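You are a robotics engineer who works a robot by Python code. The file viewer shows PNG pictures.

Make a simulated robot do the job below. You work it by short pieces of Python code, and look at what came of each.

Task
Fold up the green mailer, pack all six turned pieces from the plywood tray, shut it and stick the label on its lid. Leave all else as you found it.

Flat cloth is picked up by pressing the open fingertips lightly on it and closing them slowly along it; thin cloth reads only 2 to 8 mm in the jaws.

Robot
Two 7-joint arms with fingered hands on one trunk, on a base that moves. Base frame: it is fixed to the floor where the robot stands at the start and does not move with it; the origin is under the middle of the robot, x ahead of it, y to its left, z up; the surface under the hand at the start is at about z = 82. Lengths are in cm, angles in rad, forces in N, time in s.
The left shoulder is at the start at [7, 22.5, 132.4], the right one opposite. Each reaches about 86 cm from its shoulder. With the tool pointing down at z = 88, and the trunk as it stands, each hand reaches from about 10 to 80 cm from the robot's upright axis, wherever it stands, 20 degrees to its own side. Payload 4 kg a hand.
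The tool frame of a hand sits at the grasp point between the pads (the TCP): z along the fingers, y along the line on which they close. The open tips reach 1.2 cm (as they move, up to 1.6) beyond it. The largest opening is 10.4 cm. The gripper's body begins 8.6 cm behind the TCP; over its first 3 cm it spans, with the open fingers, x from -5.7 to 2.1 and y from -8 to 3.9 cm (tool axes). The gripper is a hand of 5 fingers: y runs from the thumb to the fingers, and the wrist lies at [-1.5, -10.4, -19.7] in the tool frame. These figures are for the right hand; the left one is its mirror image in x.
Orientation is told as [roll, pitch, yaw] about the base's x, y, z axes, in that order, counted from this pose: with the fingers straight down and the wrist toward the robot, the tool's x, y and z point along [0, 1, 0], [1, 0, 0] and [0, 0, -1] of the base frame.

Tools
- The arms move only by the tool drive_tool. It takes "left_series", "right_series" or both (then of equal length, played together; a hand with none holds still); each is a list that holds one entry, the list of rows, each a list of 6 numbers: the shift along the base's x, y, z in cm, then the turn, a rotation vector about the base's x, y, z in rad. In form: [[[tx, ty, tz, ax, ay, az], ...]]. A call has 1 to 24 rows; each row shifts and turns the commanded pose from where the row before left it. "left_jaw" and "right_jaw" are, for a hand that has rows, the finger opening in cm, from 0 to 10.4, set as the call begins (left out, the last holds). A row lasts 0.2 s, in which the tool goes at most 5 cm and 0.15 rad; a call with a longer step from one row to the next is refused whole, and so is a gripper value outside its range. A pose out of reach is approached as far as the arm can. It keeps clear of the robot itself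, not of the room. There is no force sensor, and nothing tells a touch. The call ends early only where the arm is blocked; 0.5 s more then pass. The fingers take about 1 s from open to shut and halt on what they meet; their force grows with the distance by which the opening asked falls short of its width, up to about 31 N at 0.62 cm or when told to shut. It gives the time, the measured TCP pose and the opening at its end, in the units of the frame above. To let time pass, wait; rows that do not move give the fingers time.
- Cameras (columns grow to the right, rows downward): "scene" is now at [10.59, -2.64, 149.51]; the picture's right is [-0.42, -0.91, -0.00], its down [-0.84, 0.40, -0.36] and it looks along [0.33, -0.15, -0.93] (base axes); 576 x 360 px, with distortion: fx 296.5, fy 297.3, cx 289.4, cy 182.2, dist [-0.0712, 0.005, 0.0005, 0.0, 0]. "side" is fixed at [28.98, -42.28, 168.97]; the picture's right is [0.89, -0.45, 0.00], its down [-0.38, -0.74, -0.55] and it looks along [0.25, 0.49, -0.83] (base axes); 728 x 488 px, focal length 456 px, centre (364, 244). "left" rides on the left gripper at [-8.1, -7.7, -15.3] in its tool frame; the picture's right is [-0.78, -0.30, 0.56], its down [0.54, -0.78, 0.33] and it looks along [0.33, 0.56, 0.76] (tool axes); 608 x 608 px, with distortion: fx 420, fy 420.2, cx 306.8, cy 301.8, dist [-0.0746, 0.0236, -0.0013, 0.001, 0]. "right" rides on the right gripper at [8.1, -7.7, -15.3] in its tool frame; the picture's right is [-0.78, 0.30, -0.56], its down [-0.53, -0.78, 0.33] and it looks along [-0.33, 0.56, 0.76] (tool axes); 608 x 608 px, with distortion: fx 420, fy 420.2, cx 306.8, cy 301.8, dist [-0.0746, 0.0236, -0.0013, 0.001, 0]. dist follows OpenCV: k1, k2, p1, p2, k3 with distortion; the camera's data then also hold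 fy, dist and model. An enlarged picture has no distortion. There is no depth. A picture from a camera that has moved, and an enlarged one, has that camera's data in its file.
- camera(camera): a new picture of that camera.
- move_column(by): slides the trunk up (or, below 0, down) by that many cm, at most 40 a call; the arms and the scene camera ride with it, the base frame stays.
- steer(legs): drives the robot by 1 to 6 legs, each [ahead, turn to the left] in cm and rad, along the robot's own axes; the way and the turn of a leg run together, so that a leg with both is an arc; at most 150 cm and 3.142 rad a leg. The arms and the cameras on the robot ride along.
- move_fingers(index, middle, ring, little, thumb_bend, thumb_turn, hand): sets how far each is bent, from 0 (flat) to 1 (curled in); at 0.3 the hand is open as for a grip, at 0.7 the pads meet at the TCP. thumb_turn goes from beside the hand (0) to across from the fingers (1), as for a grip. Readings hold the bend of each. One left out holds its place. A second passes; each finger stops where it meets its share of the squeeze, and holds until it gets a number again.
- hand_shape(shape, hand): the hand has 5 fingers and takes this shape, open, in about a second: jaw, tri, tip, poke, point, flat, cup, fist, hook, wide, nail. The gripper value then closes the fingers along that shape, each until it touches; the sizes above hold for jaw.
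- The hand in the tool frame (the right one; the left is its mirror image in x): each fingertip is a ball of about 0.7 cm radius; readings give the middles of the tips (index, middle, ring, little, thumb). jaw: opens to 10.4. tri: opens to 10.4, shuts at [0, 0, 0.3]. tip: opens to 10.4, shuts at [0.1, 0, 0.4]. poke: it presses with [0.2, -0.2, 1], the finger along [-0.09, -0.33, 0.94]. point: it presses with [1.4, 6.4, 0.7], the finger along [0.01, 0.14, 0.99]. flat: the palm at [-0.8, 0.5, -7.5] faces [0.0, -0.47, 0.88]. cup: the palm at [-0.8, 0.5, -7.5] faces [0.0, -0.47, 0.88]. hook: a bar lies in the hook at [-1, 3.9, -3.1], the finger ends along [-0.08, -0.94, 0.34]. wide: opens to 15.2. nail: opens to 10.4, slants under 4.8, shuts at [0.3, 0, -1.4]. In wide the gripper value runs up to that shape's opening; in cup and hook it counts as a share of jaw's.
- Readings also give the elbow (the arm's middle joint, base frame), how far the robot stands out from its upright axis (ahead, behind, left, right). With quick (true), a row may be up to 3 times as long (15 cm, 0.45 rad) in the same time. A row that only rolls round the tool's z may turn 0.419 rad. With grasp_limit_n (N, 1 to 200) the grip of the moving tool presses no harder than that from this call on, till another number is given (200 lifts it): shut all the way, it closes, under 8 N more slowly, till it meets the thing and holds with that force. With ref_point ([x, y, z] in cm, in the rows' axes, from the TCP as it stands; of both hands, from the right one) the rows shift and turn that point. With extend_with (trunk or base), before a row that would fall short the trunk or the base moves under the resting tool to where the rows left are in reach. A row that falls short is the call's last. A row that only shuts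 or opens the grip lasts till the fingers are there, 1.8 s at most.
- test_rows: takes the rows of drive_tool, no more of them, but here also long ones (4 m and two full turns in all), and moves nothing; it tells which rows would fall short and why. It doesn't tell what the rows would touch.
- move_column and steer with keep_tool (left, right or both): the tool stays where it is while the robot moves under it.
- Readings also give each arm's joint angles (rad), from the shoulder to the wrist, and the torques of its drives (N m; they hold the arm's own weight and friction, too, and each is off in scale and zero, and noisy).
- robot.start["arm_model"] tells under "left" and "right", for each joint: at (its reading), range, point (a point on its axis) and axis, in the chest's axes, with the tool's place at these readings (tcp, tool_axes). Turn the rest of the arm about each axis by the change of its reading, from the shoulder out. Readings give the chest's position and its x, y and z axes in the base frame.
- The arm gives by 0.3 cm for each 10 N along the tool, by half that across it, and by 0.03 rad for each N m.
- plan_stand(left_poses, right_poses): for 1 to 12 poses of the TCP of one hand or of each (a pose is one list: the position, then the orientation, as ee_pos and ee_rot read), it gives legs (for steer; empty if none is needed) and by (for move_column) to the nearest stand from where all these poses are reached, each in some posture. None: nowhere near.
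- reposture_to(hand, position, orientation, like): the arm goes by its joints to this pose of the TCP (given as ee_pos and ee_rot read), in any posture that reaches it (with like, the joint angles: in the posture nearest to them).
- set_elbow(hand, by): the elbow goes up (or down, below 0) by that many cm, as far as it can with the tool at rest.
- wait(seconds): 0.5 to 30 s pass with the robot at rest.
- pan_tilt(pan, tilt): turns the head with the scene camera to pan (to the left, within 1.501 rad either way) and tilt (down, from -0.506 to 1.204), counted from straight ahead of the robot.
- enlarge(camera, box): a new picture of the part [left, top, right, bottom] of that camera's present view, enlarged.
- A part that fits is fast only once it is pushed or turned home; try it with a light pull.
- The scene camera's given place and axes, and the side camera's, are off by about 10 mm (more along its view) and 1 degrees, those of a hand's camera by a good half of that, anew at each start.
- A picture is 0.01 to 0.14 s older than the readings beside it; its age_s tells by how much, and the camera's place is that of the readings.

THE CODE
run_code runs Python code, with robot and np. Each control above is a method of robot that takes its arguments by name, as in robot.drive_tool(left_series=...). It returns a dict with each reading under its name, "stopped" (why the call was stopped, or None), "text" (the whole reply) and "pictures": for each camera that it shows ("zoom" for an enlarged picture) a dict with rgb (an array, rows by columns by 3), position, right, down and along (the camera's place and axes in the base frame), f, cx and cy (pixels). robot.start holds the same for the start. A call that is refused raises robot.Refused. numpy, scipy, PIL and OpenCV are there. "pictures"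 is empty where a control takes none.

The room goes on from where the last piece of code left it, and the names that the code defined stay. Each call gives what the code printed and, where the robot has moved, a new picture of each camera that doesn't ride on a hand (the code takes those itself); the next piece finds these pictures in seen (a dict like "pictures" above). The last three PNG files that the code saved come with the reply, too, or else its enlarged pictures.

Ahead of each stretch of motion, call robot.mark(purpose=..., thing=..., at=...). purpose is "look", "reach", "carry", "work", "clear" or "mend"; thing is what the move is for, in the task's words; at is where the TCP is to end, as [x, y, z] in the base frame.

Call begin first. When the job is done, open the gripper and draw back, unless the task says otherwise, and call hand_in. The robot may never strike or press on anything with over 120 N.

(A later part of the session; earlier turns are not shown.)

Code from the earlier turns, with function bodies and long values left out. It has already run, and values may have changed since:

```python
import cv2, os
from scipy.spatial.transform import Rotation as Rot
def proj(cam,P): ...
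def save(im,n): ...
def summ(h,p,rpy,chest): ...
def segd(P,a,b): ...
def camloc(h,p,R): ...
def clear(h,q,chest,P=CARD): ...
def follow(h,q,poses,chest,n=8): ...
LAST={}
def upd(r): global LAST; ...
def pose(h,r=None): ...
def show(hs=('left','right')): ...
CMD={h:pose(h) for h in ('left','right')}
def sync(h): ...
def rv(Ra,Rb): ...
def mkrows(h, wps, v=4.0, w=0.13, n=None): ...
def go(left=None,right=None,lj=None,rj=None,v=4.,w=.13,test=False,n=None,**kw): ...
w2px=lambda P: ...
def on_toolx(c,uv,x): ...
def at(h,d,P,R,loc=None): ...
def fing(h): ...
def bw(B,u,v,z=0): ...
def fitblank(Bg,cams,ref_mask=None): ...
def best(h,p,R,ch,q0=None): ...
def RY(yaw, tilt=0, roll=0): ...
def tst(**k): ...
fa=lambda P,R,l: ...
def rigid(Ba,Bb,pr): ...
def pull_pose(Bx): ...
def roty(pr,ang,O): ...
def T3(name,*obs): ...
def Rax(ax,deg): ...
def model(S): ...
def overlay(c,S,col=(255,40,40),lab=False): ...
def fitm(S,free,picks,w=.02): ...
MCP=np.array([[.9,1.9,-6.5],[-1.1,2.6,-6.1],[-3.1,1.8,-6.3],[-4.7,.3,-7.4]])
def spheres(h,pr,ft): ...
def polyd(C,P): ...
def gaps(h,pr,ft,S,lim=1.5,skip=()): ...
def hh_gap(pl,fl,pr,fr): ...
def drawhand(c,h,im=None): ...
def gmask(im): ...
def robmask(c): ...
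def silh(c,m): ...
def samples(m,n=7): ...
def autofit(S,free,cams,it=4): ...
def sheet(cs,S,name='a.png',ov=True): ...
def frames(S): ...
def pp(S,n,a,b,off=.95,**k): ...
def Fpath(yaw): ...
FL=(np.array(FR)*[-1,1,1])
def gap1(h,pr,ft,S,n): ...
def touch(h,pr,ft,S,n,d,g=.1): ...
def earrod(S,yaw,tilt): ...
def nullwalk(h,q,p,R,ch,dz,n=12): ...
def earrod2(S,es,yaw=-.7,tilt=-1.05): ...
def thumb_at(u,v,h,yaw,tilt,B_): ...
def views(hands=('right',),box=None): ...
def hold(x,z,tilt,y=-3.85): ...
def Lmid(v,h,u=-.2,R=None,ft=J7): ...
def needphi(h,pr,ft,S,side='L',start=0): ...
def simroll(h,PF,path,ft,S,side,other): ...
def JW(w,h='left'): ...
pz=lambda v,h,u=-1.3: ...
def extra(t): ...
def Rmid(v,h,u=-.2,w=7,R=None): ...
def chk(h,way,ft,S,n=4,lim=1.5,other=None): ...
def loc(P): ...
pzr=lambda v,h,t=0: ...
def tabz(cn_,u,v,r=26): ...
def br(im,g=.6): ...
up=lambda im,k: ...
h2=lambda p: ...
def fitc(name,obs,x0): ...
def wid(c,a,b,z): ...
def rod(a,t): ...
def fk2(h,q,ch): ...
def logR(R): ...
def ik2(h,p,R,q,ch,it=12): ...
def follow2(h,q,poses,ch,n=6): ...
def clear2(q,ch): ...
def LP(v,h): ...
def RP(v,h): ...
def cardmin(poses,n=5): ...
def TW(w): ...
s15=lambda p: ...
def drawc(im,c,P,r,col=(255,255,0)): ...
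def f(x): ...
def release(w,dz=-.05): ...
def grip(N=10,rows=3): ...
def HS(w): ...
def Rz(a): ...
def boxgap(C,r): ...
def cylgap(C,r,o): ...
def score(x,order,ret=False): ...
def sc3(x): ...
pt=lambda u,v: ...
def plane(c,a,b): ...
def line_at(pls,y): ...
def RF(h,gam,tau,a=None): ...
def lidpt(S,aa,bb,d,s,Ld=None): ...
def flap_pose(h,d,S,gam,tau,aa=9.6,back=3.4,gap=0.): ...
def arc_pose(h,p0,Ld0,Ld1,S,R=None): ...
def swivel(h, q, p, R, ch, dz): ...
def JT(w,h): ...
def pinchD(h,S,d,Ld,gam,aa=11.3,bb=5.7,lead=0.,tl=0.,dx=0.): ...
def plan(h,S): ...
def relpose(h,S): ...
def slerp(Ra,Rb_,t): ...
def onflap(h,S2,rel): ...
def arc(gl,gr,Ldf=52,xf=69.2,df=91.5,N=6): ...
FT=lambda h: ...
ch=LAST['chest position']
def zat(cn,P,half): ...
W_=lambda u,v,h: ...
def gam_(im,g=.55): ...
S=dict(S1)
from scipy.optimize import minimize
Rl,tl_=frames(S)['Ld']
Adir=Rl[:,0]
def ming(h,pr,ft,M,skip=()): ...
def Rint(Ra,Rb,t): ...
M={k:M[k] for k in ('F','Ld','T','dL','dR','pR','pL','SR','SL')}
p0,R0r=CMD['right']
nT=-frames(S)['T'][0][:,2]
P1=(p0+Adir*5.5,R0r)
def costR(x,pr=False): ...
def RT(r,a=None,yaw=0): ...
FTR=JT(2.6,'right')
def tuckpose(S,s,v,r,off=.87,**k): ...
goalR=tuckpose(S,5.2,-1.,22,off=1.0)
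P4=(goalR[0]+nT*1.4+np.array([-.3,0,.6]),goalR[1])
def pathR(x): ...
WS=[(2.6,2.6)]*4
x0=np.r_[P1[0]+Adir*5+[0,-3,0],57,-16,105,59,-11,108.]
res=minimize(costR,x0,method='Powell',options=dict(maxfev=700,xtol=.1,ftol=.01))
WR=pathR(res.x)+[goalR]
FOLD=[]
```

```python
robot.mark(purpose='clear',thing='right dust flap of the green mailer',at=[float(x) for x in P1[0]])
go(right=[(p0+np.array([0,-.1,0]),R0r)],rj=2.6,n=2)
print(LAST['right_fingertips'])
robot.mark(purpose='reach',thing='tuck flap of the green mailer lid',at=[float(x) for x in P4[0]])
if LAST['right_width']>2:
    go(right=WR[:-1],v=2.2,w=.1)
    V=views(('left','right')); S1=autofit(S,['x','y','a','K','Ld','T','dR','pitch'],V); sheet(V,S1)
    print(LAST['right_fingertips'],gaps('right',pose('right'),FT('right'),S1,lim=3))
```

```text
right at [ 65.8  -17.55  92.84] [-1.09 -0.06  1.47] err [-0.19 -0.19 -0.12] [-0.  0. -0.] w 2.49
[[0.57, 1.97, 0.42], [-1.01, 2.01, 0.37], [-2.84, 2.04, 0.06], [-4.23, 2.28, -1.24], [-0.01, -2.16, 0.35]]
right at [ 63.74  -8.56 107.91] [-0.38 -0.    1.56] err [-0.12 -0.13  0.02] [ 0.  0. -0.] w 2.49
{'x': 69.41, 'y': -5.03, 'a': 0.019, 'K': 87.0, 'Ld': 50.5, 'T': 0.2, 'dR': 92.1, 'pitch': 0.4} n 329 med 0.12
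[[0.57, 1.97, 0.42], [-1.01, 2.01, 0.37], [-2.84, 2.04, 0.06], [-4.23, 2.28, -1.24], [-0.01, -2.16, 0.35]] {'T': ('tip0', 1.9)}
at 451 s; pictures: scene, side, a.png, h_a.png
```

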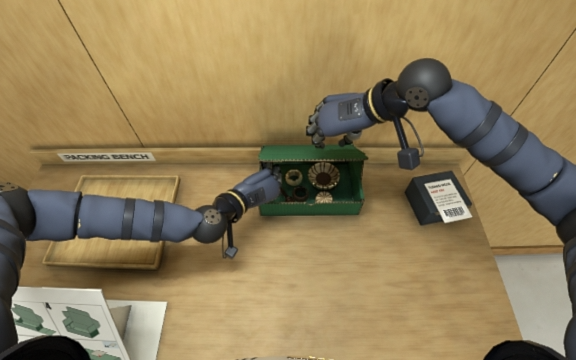

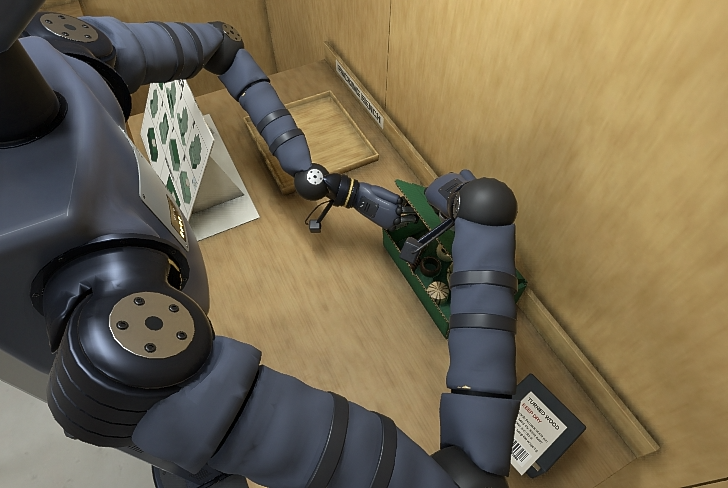

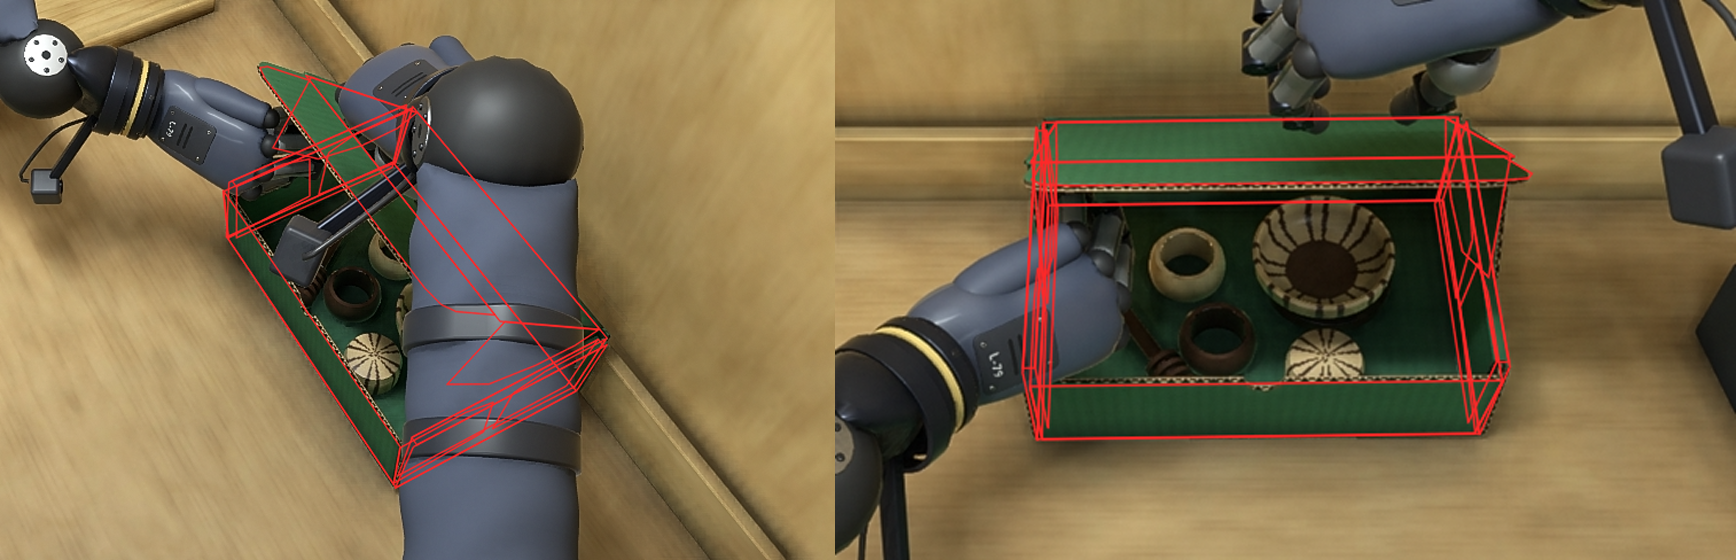

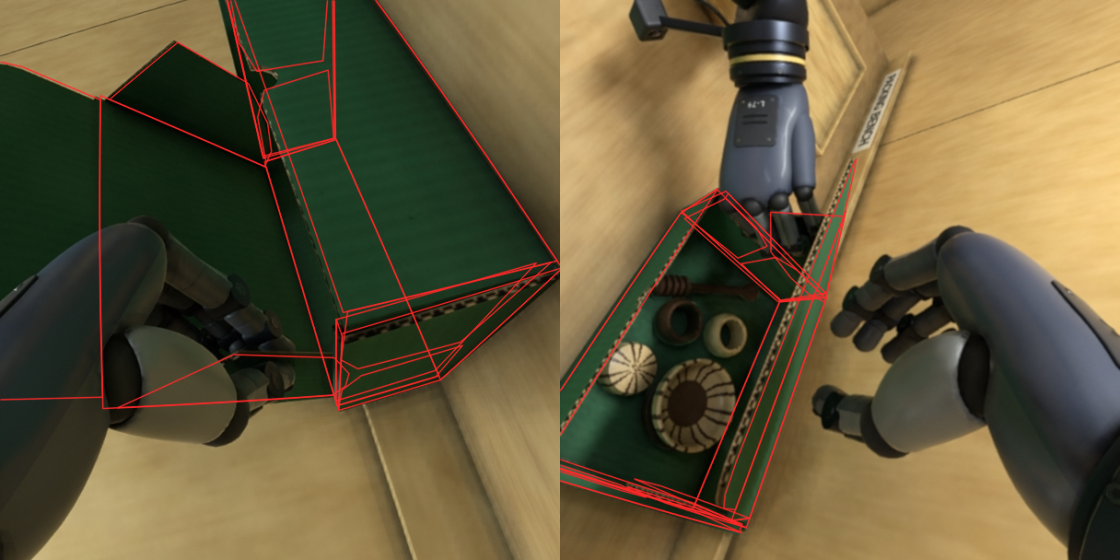

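```python
S=dict(S1); S['dL']=91; S['pitch']=.2; FTR=FT('right')
fl=frames(S)['floor']; W_=lambda u,v,h: fl[1]+fl[0]@np.array([u,v,h])
goalR=tuckpose(S,5.2,-1.3,22,off=.95)
Rl,tl_=frames(S)['Ld']; Adir=Rl[:,0]
RP=RY(-np.pi/2+S['a'],.25)
print('index dir',(RP@(FL[0]-MCP[0]*[-1,1,1])/np.linalg.norm(FL[0]-MCP[0]*[-1,1,1])).round(2))
prop=fa(W_(-5.4,10.0,8.55),RP,FL[0]); print('prop',prop[0].round(1))
for Ld in (S['Ld'],55,57,58,59): print(Ld,gaps('left',prop,FL,{**S,'Ld':Ld},lim=2))
for Ld,T in ((57,60),(57,80),(57,97),(57,105)): print(Ld,T,gaps('left',prop,FL,{**S,'Ld':Ld,'T':T},lim=3).get('T'))
pl0,Rl0=CMD['left']; FTL=JT(2.6,'left')
L1=(pl0+Adir*5.5+[0,.2,0],Rl0)
pre=(prop[0]+Rz(S['a'])@np.array([0,5.5,1.8]),RP)
L2=(L1[0]+Adir*2+[0,4.5,0],Rint(Rl0,RP,.15))
L3=(np.array([60.5,18.,96.5]),Rint(Rl0,RP,.5))
WL=[L1,L2,L3,pre]
print(pre[0].round(1),np.linalg.norm(rv(Rl0,RP)))
chk('left',WL,FTL,S,n=4,lim=2,other=(goalR,FTR))
print('pre with FL',gaps('left',pre,FL,S,lim=4))
ch=LAST['chest position']
for q,e,a in follow2('left',np.array(LAST['left_joint angles']),WL+[prop],ch,2): print(q.round(2),round(e,2),fk2('left',q,ch)[2][3].round(1),round(float(clear2(q,ch)),1))
tst(left=WL+[prop])
```

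```text
index dir [-0.01 -0.97 -0.23]
prop [64.8 13.6 86. ]
50.548765512372015 {'dL': ('f0', 0.9), 'eFL': ('f0', 0.9), 'SL': ('f0', 0.9), 'pL': ('f0', 0.7), 'iL': ('f0', 0.7)}
55 {'dL': ('f0', -0.1), 'eFL': ('f0', 0.9), 'SL': ('f0', 0.9), 'pL': ('f0', 0.7), 'iL': ('f0', 0.7)}
57 {'dL': ('f0', -0.5), 'eFL': ('f0', 0.9), 'SL': ('f0', 0.9), 'pL': ('f0', 0.7), 'iL': ('f0', 0.7)}
58 {'dL': ('f0', -0.6), 'eFL': ('f0', 0.9), 'SL': ('f0', 0.9), 'pL': ('f0', 0.7), 'iL': ('f0', 0.7)}
59 {'dL': ('f0', -0.7), 'eFL': ('f0', 0.9), 'SL': ('f0', 0.9), 'pL': ('f0', 0.7), 'iL': ('f0', 0.7)}
57 60 None
57 80 None
57 97 ('f0', 2.7)
57 105 ('f0', 2.0)
[64.7 19.1 87.8] 1.143525510865743
[65.4  6.2 93.8] {'Ld': ('tip3', 1.1), 'T': ('f3', 1.3), 'dL': ('tip4', 0.7)} 
[64.4  6.2 94.7] {'Ld': ('tip3', 1.1), 'T': ('tip3', 1.2), 'dL': ('tip4', 0.7)} 
[63.4  6.2 95.6] {'Ld': ('tip3', 1.2), 'T': ('tip3', 1.1), 'dL': ('tip4', 0.8)} 
[62.4  6.3 96.6] {'Ld': ('tip3', 1.8), 'T': ('tip3', 1.1), 'dL': ('tip4', 1.5)} 
[62.   7.4 96.9] {'Ld': ('tip3', 2.0), 'T': ('tip3', 1.0), 'dL': ('tip1', 1.3)} 
[61.6  8.5 97.2] {'T': ('f3', 0.9), 'dL': ('tip1', 1.4)} 
[61.3  9.6 97.6] {'T': ('f3', 0.8)} 
[60.9 10.7 97.9] {'T': ('f3', 1.2)} 
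pre with FL {'dL': ('tip0', 3.0), 'eFL': ('tip0', 3.0), 'SL': ('tip0', 2.6), 'pL': ('tip0', 2.6), 'iL': ('tip0', 3.1)}
[ 1.03  0.7  -1.91  1.91 -0.69 -0.79  0.69] 0.0 [ 40.9  42.5 118.5] 5.1
[ 1.04  0.73 -1.92  2.01 -0.65 -0.85  0.63] 0.0 [ 40.6  43.2 119.1] 4.4
[ 1.1   0.83 -1.93  2.07 -0.58 -0.74  0.65] 0.0 [ 39.4  45.6 121.3] 4.7
[ 1.16  0.93 -1.95  2.12 -0.5  -0.63  0.66] 0.0 [ 37.9  47.8 123.5] 5.3
[ 1.3   1.04 -2.02  2.07 -0.32 -0.33  0.68] 0.0 [ 36.1  50.  126.9] 7.8
[ 1.52  1.07 -2.21  1.97 -0.12 -0.03  0.69] 0.0 [ 35.8  50.7 130.5] 9.5
[ 1.55  0.86 -2.33  1.62  0.03  0.36  0.81] 0.0 [ 41.2  46.7 130.8] 14.6
[ 1.42  0.62 -2.38  1.13  0.11  0.82  0.97] 0.0 [ 45.8  40.6 127.1] 14.9
[ 1.4   0.57 -2.36  1.13  0.12  0.78  0.97] 0.0 [ 46.5  39.2 126.4] 14.5
[ 1.37  0.52 -2.35  1.12  0.13  0.73  0.98] 0.0 [ 47.2  37.7 125.5] 14.1
['every row is in reach']
at 451 s; pictures: scene, side
```

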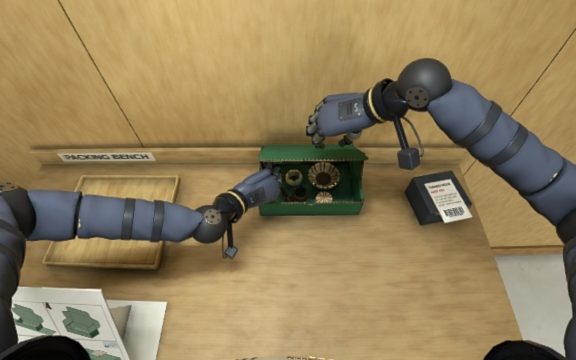

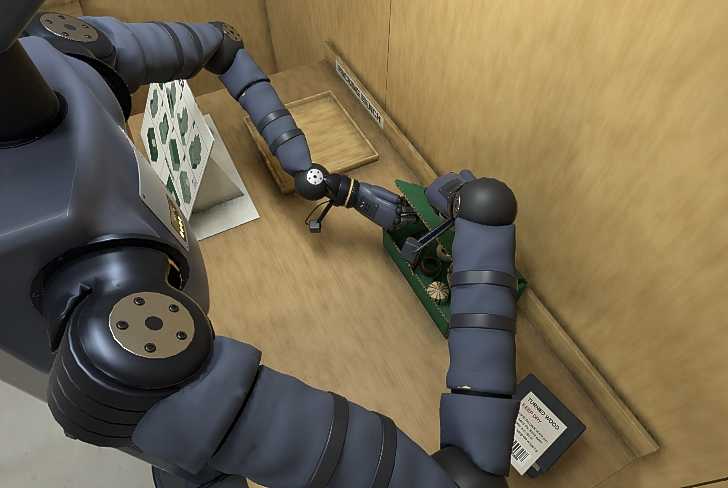

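```python
robot.mark(purpose='reach',thing='tuck flap of the green mailer lid',at=[float(x) for x in goalR[0]])
go(right=[goalR],v=1.,w=.05)
robot.mark(purpose='clear',thing='left dust flap of the green mailer',at=[float(x) for x in L1[0]])
go(left=[(pl0+np.array([0,.1,0]),Rl0)],lj=2.6,n=2)
print(LAST['left_fingertips'])
V=views(('left','right')); S1=autofit(S,['x','y','a','K','Ld','T','pitch'],V); sheet(V,S1)
print(gaps('right',pose('right'),FT('right'),S1,lim=3),gaps('left',pose('left'),FT('left'),S1,lim=3))
```

```text
right at [ 63.29  -8.44 106.14] [-0.39 -0.    1.58] err [ 0.02 -0.02  0.  ] [ 0.   -0.   -0.01] w 2.49
left at [66.46  6.39 92.99] [ 1.11 -0.09 -1.45] err [0.02 0.14 0.13] [-0. -0. -0.] w 2.63
[[-0.55, 1.93, 0.36], [1.12, 2.11, 0.4], [2.69, 2.05, 0.02], [4.39, 2.2, -1.16], [0.07, -2.11, 0.26]]
{'x': 69.2, 'y': -5.02, 'a': 0.004, 'K': 86.5, 'Ld': 50.8, 'T': 0.8, 'pitch': -0.6} n 340 med 0.06
{'T': ('tip0', -0.0)} {'Ld': ('tip3', 1.0), 'T': ('f3', 1.5), 'dL': ('tip4', 0.9), 'eFL': ('tip4', 2.3), 'SL': ('tip4', 1.9), 'pL': ('tip4', 1.9), 'iL': ('tip4', 2.0)}
at 454 s; pictures: scene, side, a.png, h_a.png
```

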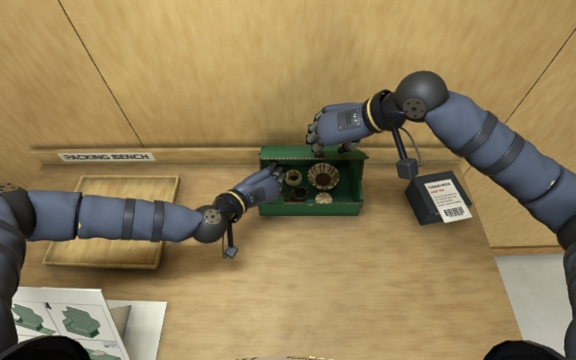

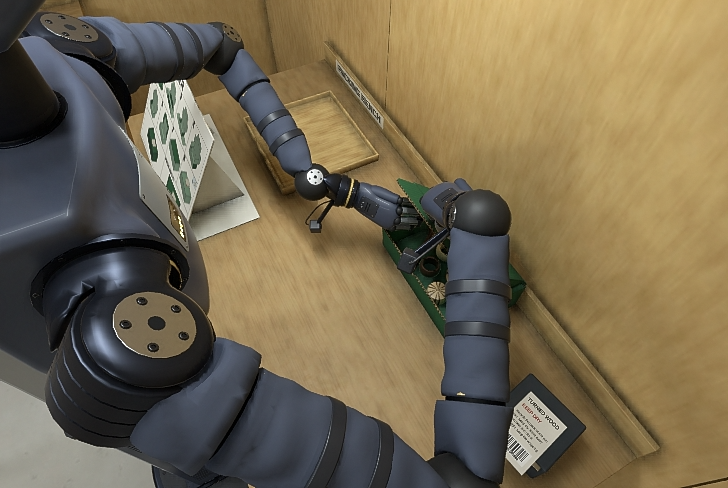

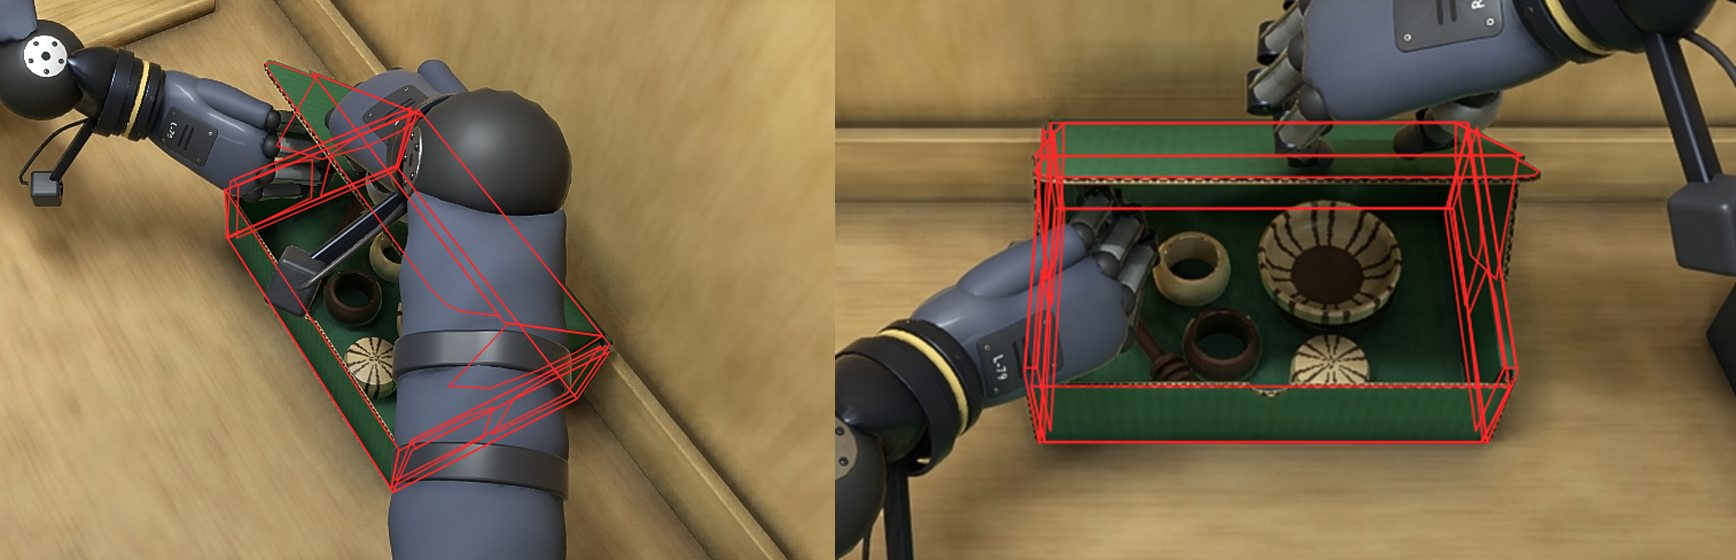

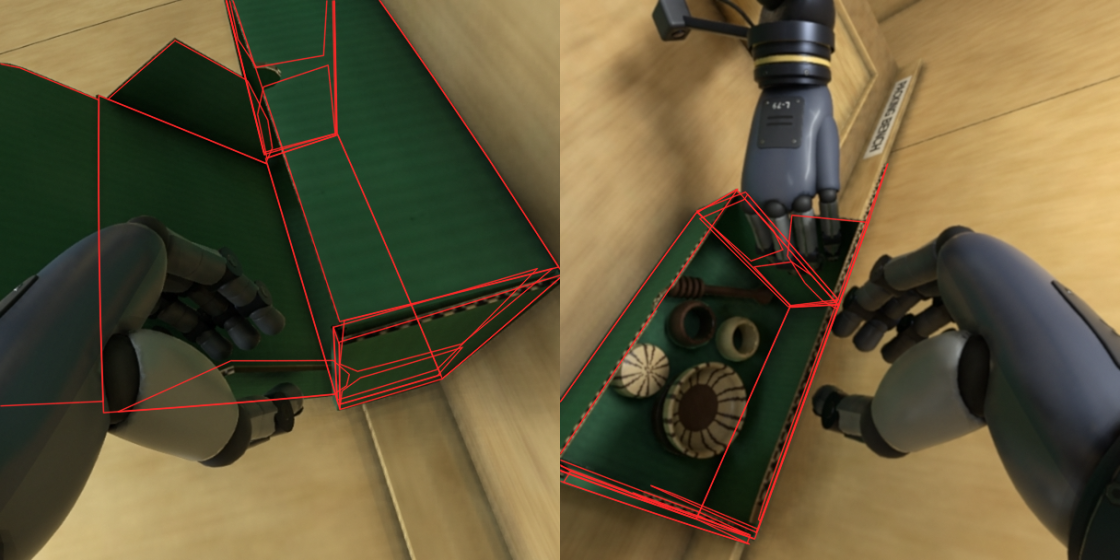

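```python
S=dict(S1); S['pitch']=0; S['dL']=88
fl=frames(S)['floor']; RP=RY(-np.pi/2+S['a'],.25); prop=fa(W_(-5.4,10.0,8.55),RP,FL[0]); pre=(prop[0]+Rz(S['a'])@np.array([0,5.8,1.8]),RP)
L1=(pl0+Adir*5.8+[-.15,.3,-.15],Rl0); L2=(L1[0]+Adir*2+[-.3,4.5,-.4],Rint(Rl0,RP,.15)); L3=(np.array([60.5,18.,96.]),Rint(Rl0,RP,.5))
robot.mark(purpose='reach',thing='left dust flap of the green mailer (to prop the lid)',at=[float(x) for x in pre[0]])
ok=go(left=[L1,L2,L3,pre],v=2.2,w=.1)
r=upd(robot.move_fingers(hand='left',index=0,middle=1,ring=1,little=1,thumb_bend=.7))
print(LAST['left_fingertips'],LAST['left_bend'],LAST['left_elbow'])
V=views(('left','right')); S1=autofit(S,['x','y','a','K','Ld','T','dL','dR','pitch','F'],V); sheet(V,S1)
```

```text
left at [65.04 19.58 87.77] [-0.   -0.25 -1.56] err [ 0.2   0.06 -0.02] [-0.  0.  0.] w 2.63
[[-0.97, 7.68, -0.74], [0.98, -1.89, -2.5], [2.28, -2.22, -3.0], [3.39, -1.74, -3.35], [-0.29, -0.82, 0.26]] [0.18, 0.85, 0.85, 0.84, 0.69, 1.0] [44.65, 42.0, 125.5]
{'x': 69.12, 'y': -5.05, 'a': 0.006, 'K': 86.7, 'Ld': 51.7, 'T': 3.3, 'dL': 88.0, 'dR': 91.0, 'pitch': -2.2, 'F': 83.1} n 355 med 0.09
at 458 s; pictures: scene, side, a.png, h_a.png
```

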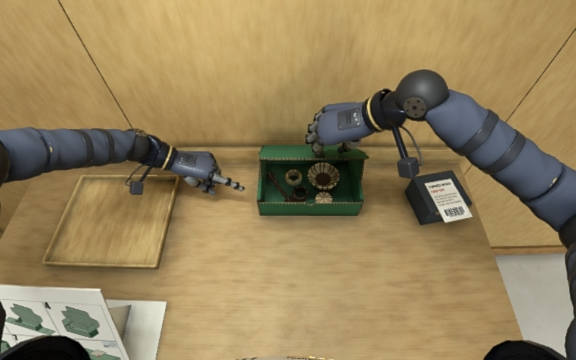

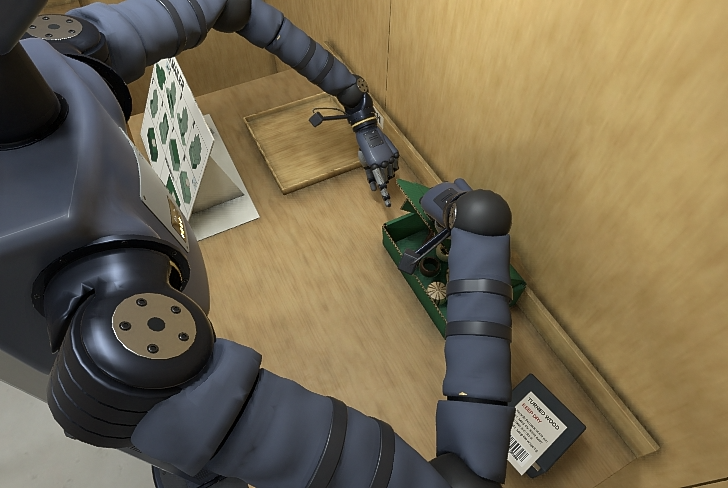

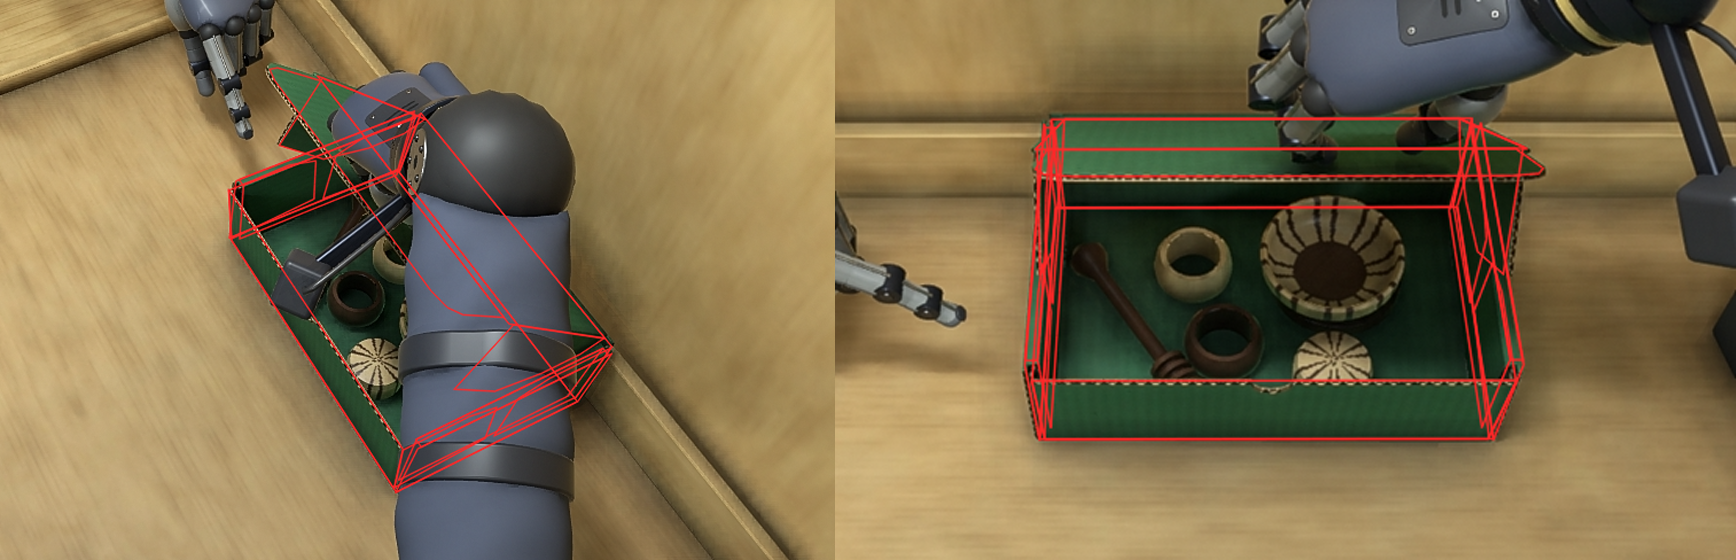

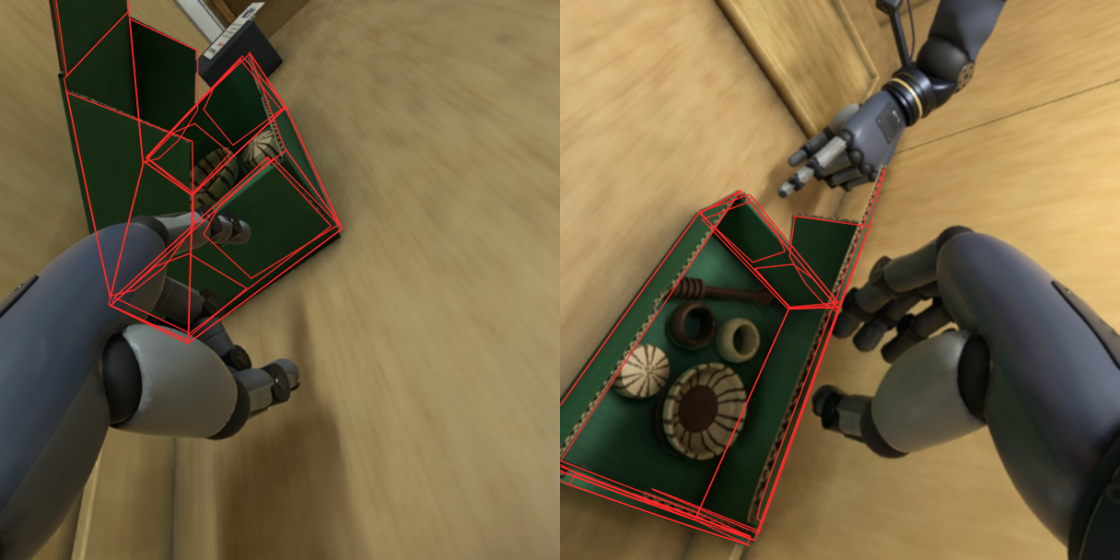

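```python
r=robot.camera(camera='left'); print({k:v for k,v in r.items() if k not in('pictures','text')}); print(r['text'][:600])
V=views(('left','right')); S1=autofit(S,['x','y','a','K','Ld','T','dL','F'],V)
z=zat('left',W_(-4,12.5,9),130); z2=zat('right',W_(-4,12.5,9),90)
save(np.hstack([cv2.resize(gam_(overlay(c,S1),.7),(800,800),interpolation=cv2.INTER_AREA) for c in (z,z2)]),'a.png')
```

```text
{'stopped': None, 'taken': ''}
taken
{'x': 69.26, 'y': -5.02, 'a': 0.006, 'K': 85.4, 'Ld': 51.7, 'T': 2.3, 'dL': 90.1, 'F': 84.4} n 364 med 0.12
at 458 s; pictures: a.png
```

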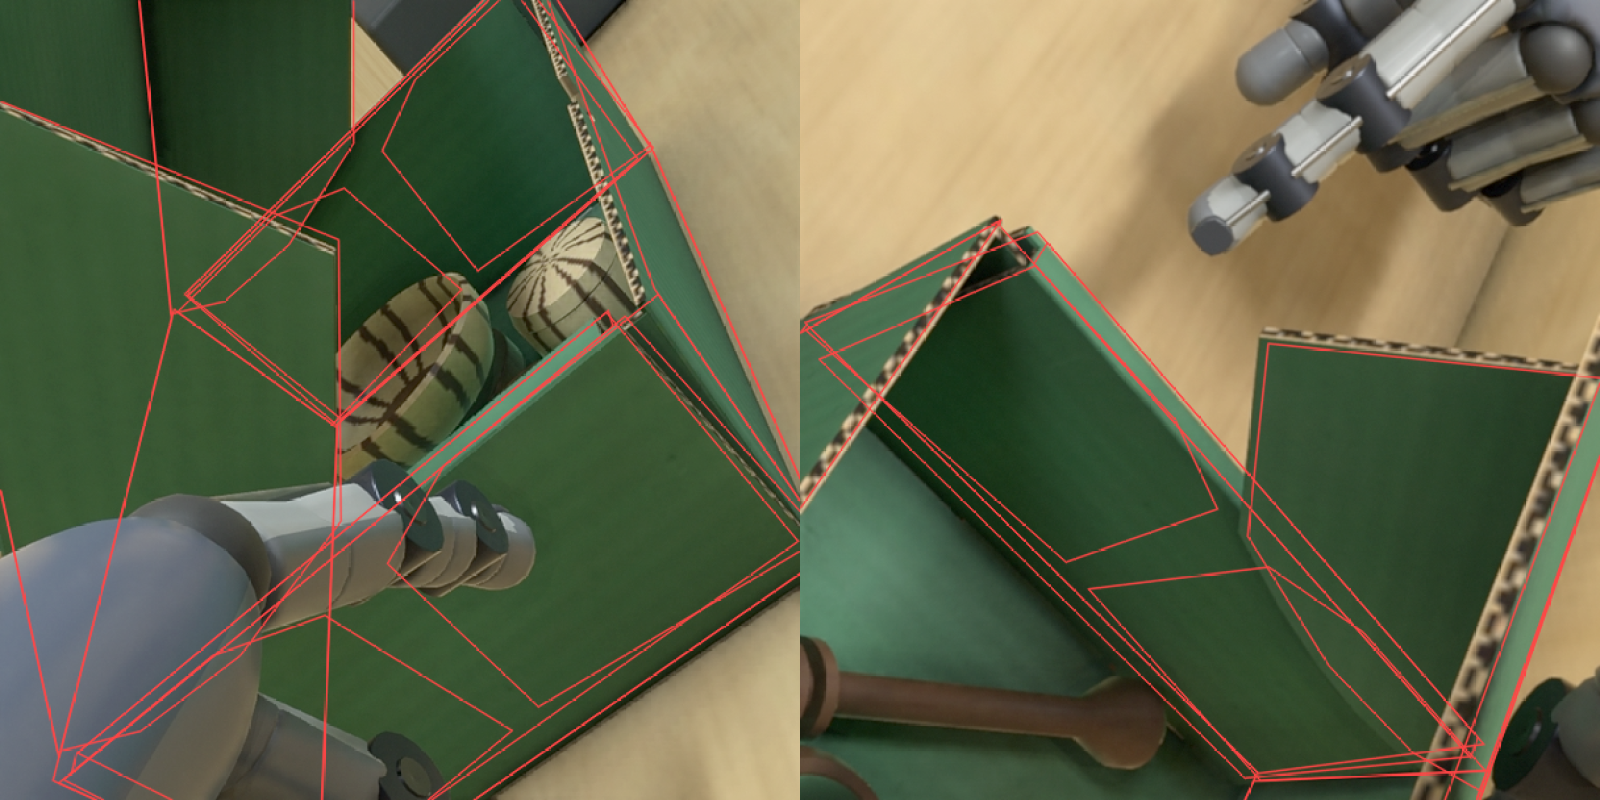

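```python
p,R=pose('left')
c1,c2=p+R@FT('left')[0],p+R@FL[0]
ims=[]
for cn in ('left','right','scene'):
    z=zat(cn,c2,60 if cn!='scene' else 30); im=gam_(z['rgb'],.7).copy()
    for P,col in ((c1,(255,0,0)),(c2,(0,255,255))):
        u=proj(z,np.array([P]))[0]; cv2.circle(im,(int(u[0]),int(u[1])),int(.7*z['f']/((P-z['position'])@z['along'])),col,2)
    ims.append(cv2.resize(im,(550,550),interpolation=cv2.INTER_AREA))
save(np.hstack(ims),'a.png'); print(c1,c2)
```

```text
[64.09 12.32 90.43] [63.91 10.82 92.58]
at 458 s; pictures: a.png
```

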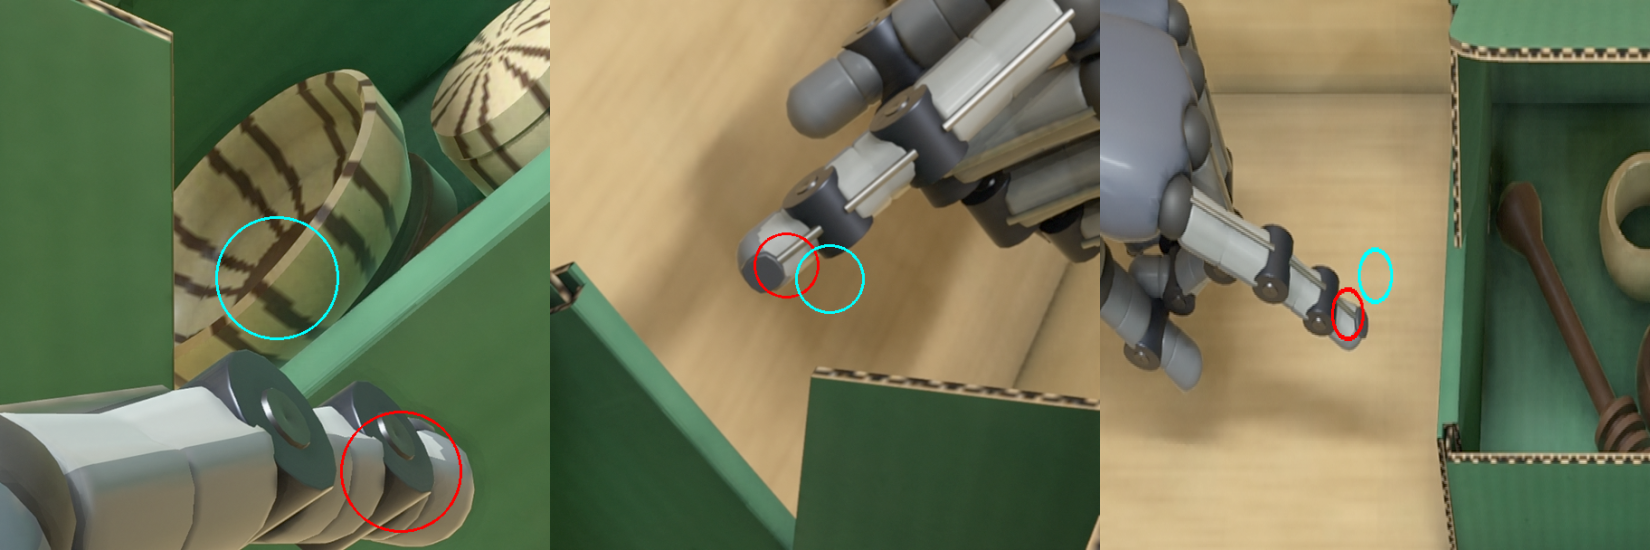

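```python
r=upd(robot.move_fingers(hand='left',index=0))
print(LAST['left_fingertips'],LAST['left_bend'])
FL2=FT('left')
S=dict(S1); S['K']=86; S['x']=69.2; S['Ld']=51.3; S['dL']=89; fl=frames(S)['floor']
prop=fa(W_(-5.4,10.3,8.6),RP,FL2[0]); mid=(prop[0]+Rz(S['a'])@np.array([0,3.6,.85]),RP)
print(prop[0],gaps('left',prop,FL2,S,lim=2))
if LAST['left_bend'][0]<.05:
    robot.mark(purpose='reach',thing='left dust flap of the green mailer (to prop the lid)',at=[float(x) for x in prop[0]])
    go(left=[mid,prop],v=1.5)
    V=views(('left','right')); S1=autofit(S,['x','y','a','K','Ld','T'],V)
    z=zat('left',W_(-4,12.5,9),130); z2=zat('right',W_(-4,12.5,9),90); z3=zat('scene',W_(-4,12.5,9),25)
    save(np.hstack([cv2.resize(gam_(c['rgb'],.7),(600,600),interpolation=cv2.INTER_AREA) for c in (z,z2,z3)]),'a.png')
```

```text
[[-1.19, 9.67, -2.54], [0.98, -1.85, -3.96], [2.19, -1.84, -5.5], [3.28, -1.76, -5.43], [-0.08, -0.7, 0.25]] [0.0, 0.91, 0.96, 0.93, 0.75, 0.98]
[64.89 13.99 85.95] {'dL': ('f0', 0.9), 'eFL': ('f0', 1.0), 'SL': ('f0', 1.0), 'pL': ('f0', 0.7), 'iL': ('f0', 0.7)}
left at [64.91 13.97 85.99] [ 0.   -0.25 -1.56] err [ 0.02 -0.02  0.04] [ 0. -0.  0.] w 8.92
{'x': 69.24, 'y': -5.07, 'a': 0.009, 'K': 84.8, 'Ld': 52.6, 'T': 1.1} n 340 med 0.13
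at 461 s; pictures: scene, side, a.png
```

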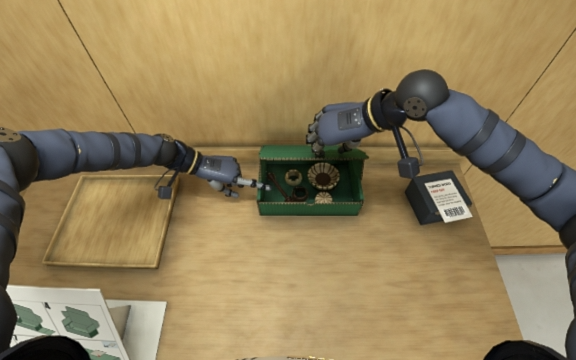

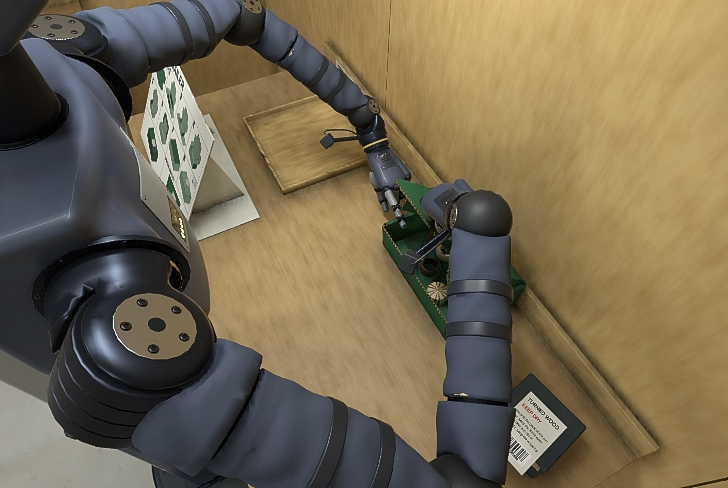

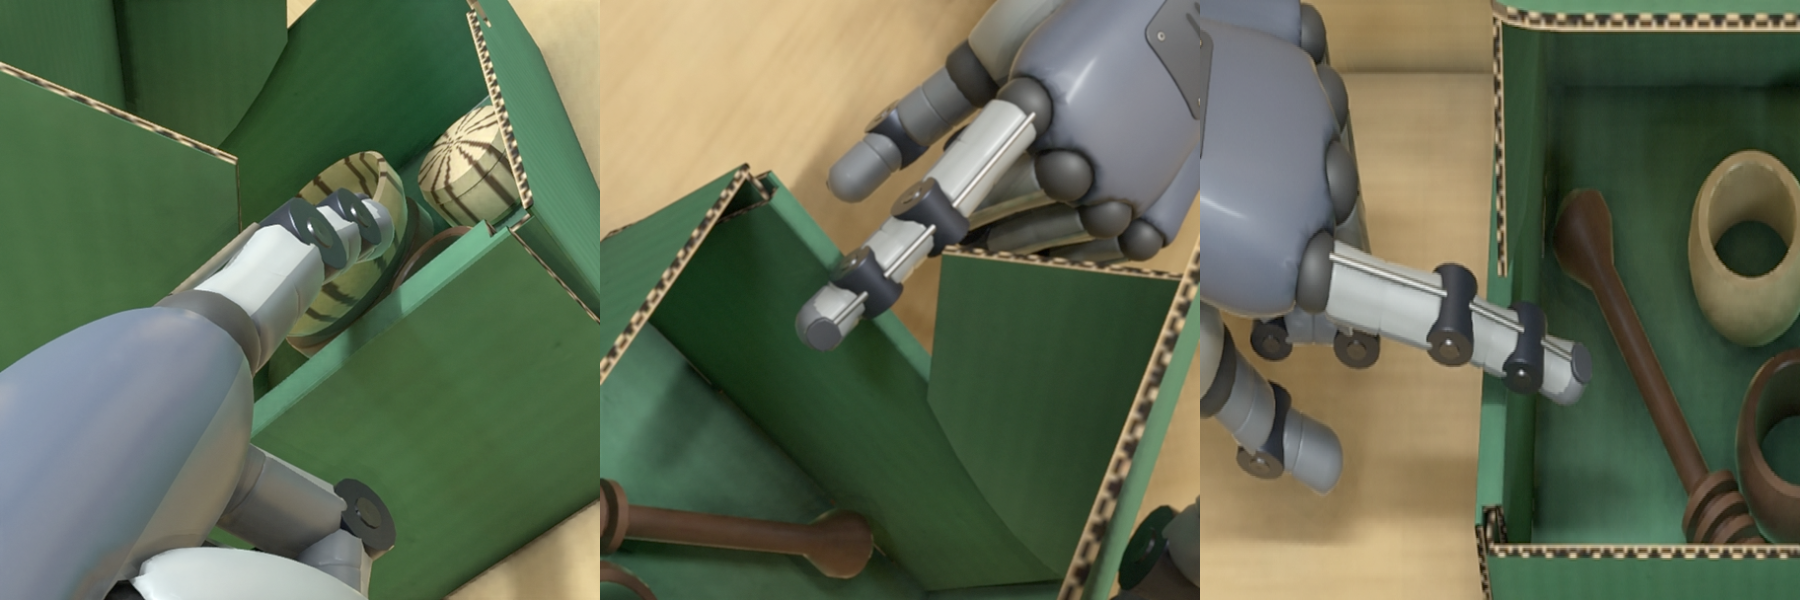

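```python
S.update(x=69.22,y=-5.05,a=.007,K=85.5,Ld=51.8,T=1.5); fl=frames(S)['floor']
print(tuckpose(S,5.2,-1.3,22)[0],CMD['right'][0])
F1=[tuckpose(S,s,-1.3,r,Ld=Ld,T=T) for Ld,T,s,r in ((56,3,5.2,23),(57,15,5.2,27),(57,32,5.1,34))]
robot.mark(purpose='work',thing='tuck flap of the green mailer lid (fold it)',at=[float(x) for x in F1[-1][0]])
go(right=F1,v=.8,w=.05)
V=views(('left','right')); S1=autofit({**S,'Ld':57,'T':32},['x','y','a','K','Ld','T','pitch'],V); sheet(V,S1)
print(LAST['left_fingertips'][0],LAST['right_fingertips'][0],pose('left')[0],gaps('right',pose('right'),FT('right'),S1,lim=3),gaps('left',pose('left'),FT('left'),S1,lim=1))
```

```text
[ 63.23  -8.36 106.07] [ 63.27  -8.42 106.14]
right at [ 60.23  -8.48 102.45] [-0.59 -0.    1.58] err [-0.23 -0.1   0.21] [ 0.  0. -0.] w 2.47
{'x': 69.4, 'y': -5.08, 'a': -0.003, 'K': 84.4, 'Ld': 60.3, 'T': 17.7, 'pitch': 1.2} n 277 med 0.09
[-1.19, 9.7, -2.53] [0.62, 1.74, 0.3] [64.64 14.12 85.81] {'T': ('tip0', 0.0)} {'dL': ('f0', -0.1), 'eFL': ('f0', 0.8), 'SL': ('f0', 0.7), 'pL': ('f0', 0.5), 'iL': ('f0', 0.5)}
at 463 s; pictures: scene, side, a.png, h_a.png
```

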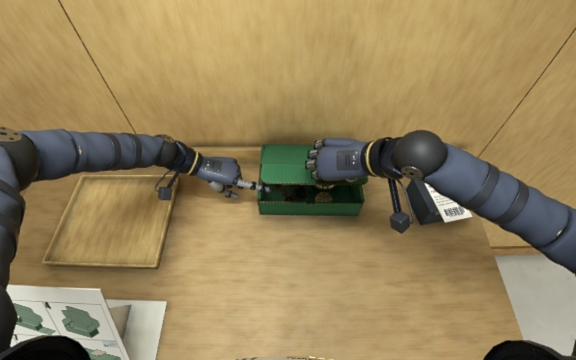

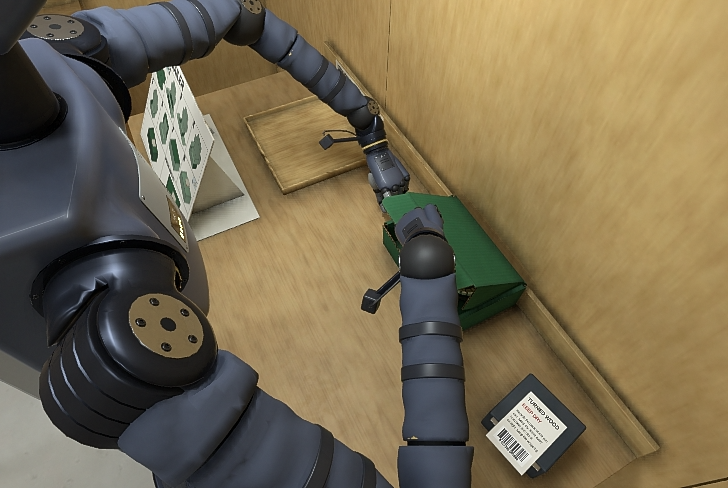

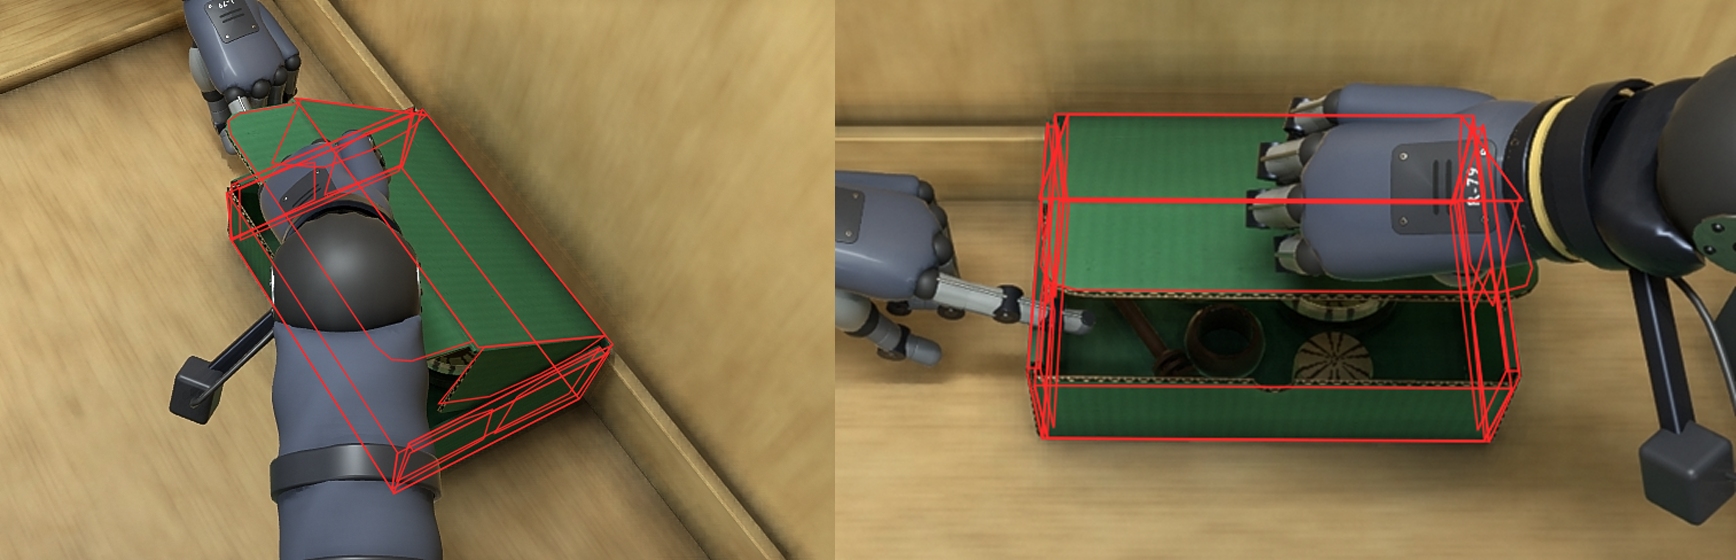

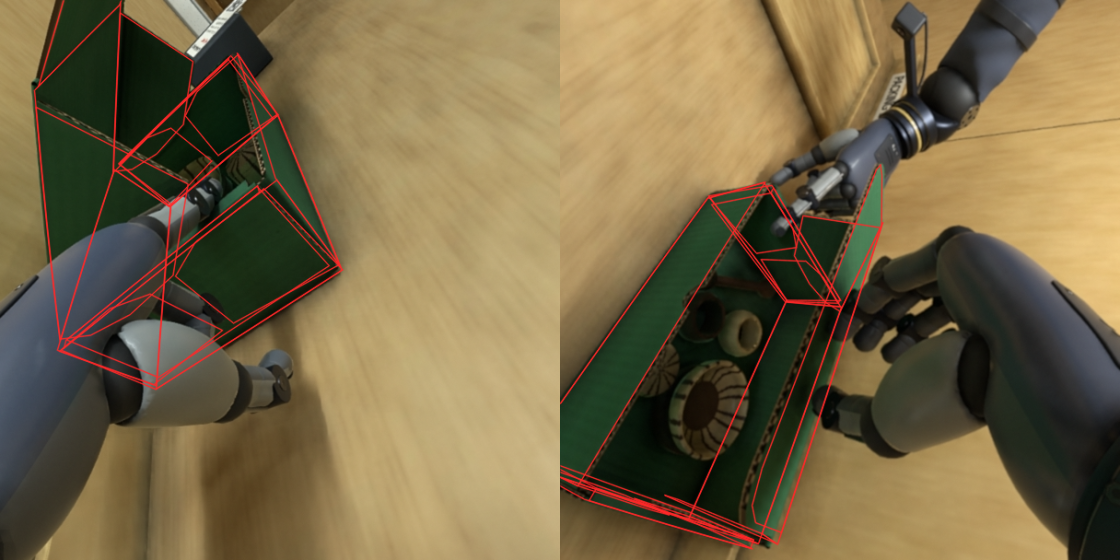

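```python
def tloc(S,h='right',i=0):
    p,R=pose(h); Rt,t=frames(S)['T']; return (Rt.T@(p+R@FT(h)[i]-t)).round(2)
print(tloc(S1),tloc(S1,i=4),tloc(S1,i=1))
Rd,td=frames(S1)['dL']; p,R=pose('left'); print('prop tip in flap',(Rd.T@(p+R@FT('left')[0]-td)).round(2))
S=dict(S1); FTR=FT('right')
F2=[tuckpose(S,s,-1.3,r,off=.7,Ld=Ld,T=T) for Ld,T,s,r in ((60.5,32,5.1,38),(61,46,5.,45),(61,60,4.9,53))]
print([f[0].round(1) for f in F2],CMD['right'][0])
robot.mark(purpose='work',thing='tuck flap of the green mailer lid (fold it)',at=[float(x) for x in F2[-1][0]])
go(right=F2,v=.8,w=.06)
V=views(('left','right')); S1=autofit({**S,'Ld':61,'T':58},['x','y','a','K','Ld','T','pitch'],V); sheet(V,S1)
print(tloc(S1),LAST['left_fingertips'][0],LAST['right_fingertips'][0],pose('left')[0],gaps('right',pose('right'),FT('right'),S1,lim=3),gaps('left',pose('left'),FT('left'),S1,lim=1))
```

```text
[ 5.33 -1.68 -0.81] [ 4.85 -5.58 -1.25] [ 4.23 -1.41 -2.01]
prop tip in flap [12.85  8.27  1.74]
[array([ 60. ,  -8.1, 101. ]), array([59.8, -8.1, 99.7]), array([60.1, -8.1, 98.5])] [ 60.46  -8.38 102.24]
right at [59.98 -8.04 98.64] [-0.93 -0.01  1.57] err [-0.1   0.06  0.11] [ 0.01 -0.    0.  ] w 2.51
{'x': 69.54, 'y': -5.07, 'a': -0.009, 'K': 85.0, 'Ld': 58.0, 'T': 66.4, 'pitch': 1.8} n 319 med 0.12
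[ 5.33 -0.8  -0.82] [-1.27, 9.85, -2.76] [0.63, 2.25, 0.43] [64.73 14.06 85.96] {'Ld': ('tip2', 2.5), 'T': ('tip0', 0.0)} {'dL': ('f0', 0.1), 'SL': ('f0', 1.0), 'pL': ('f0', 0.8), 'iL': ('f0', 0.8)}
at 465 s; pictures: scene, side, a.png, h_a.png
```

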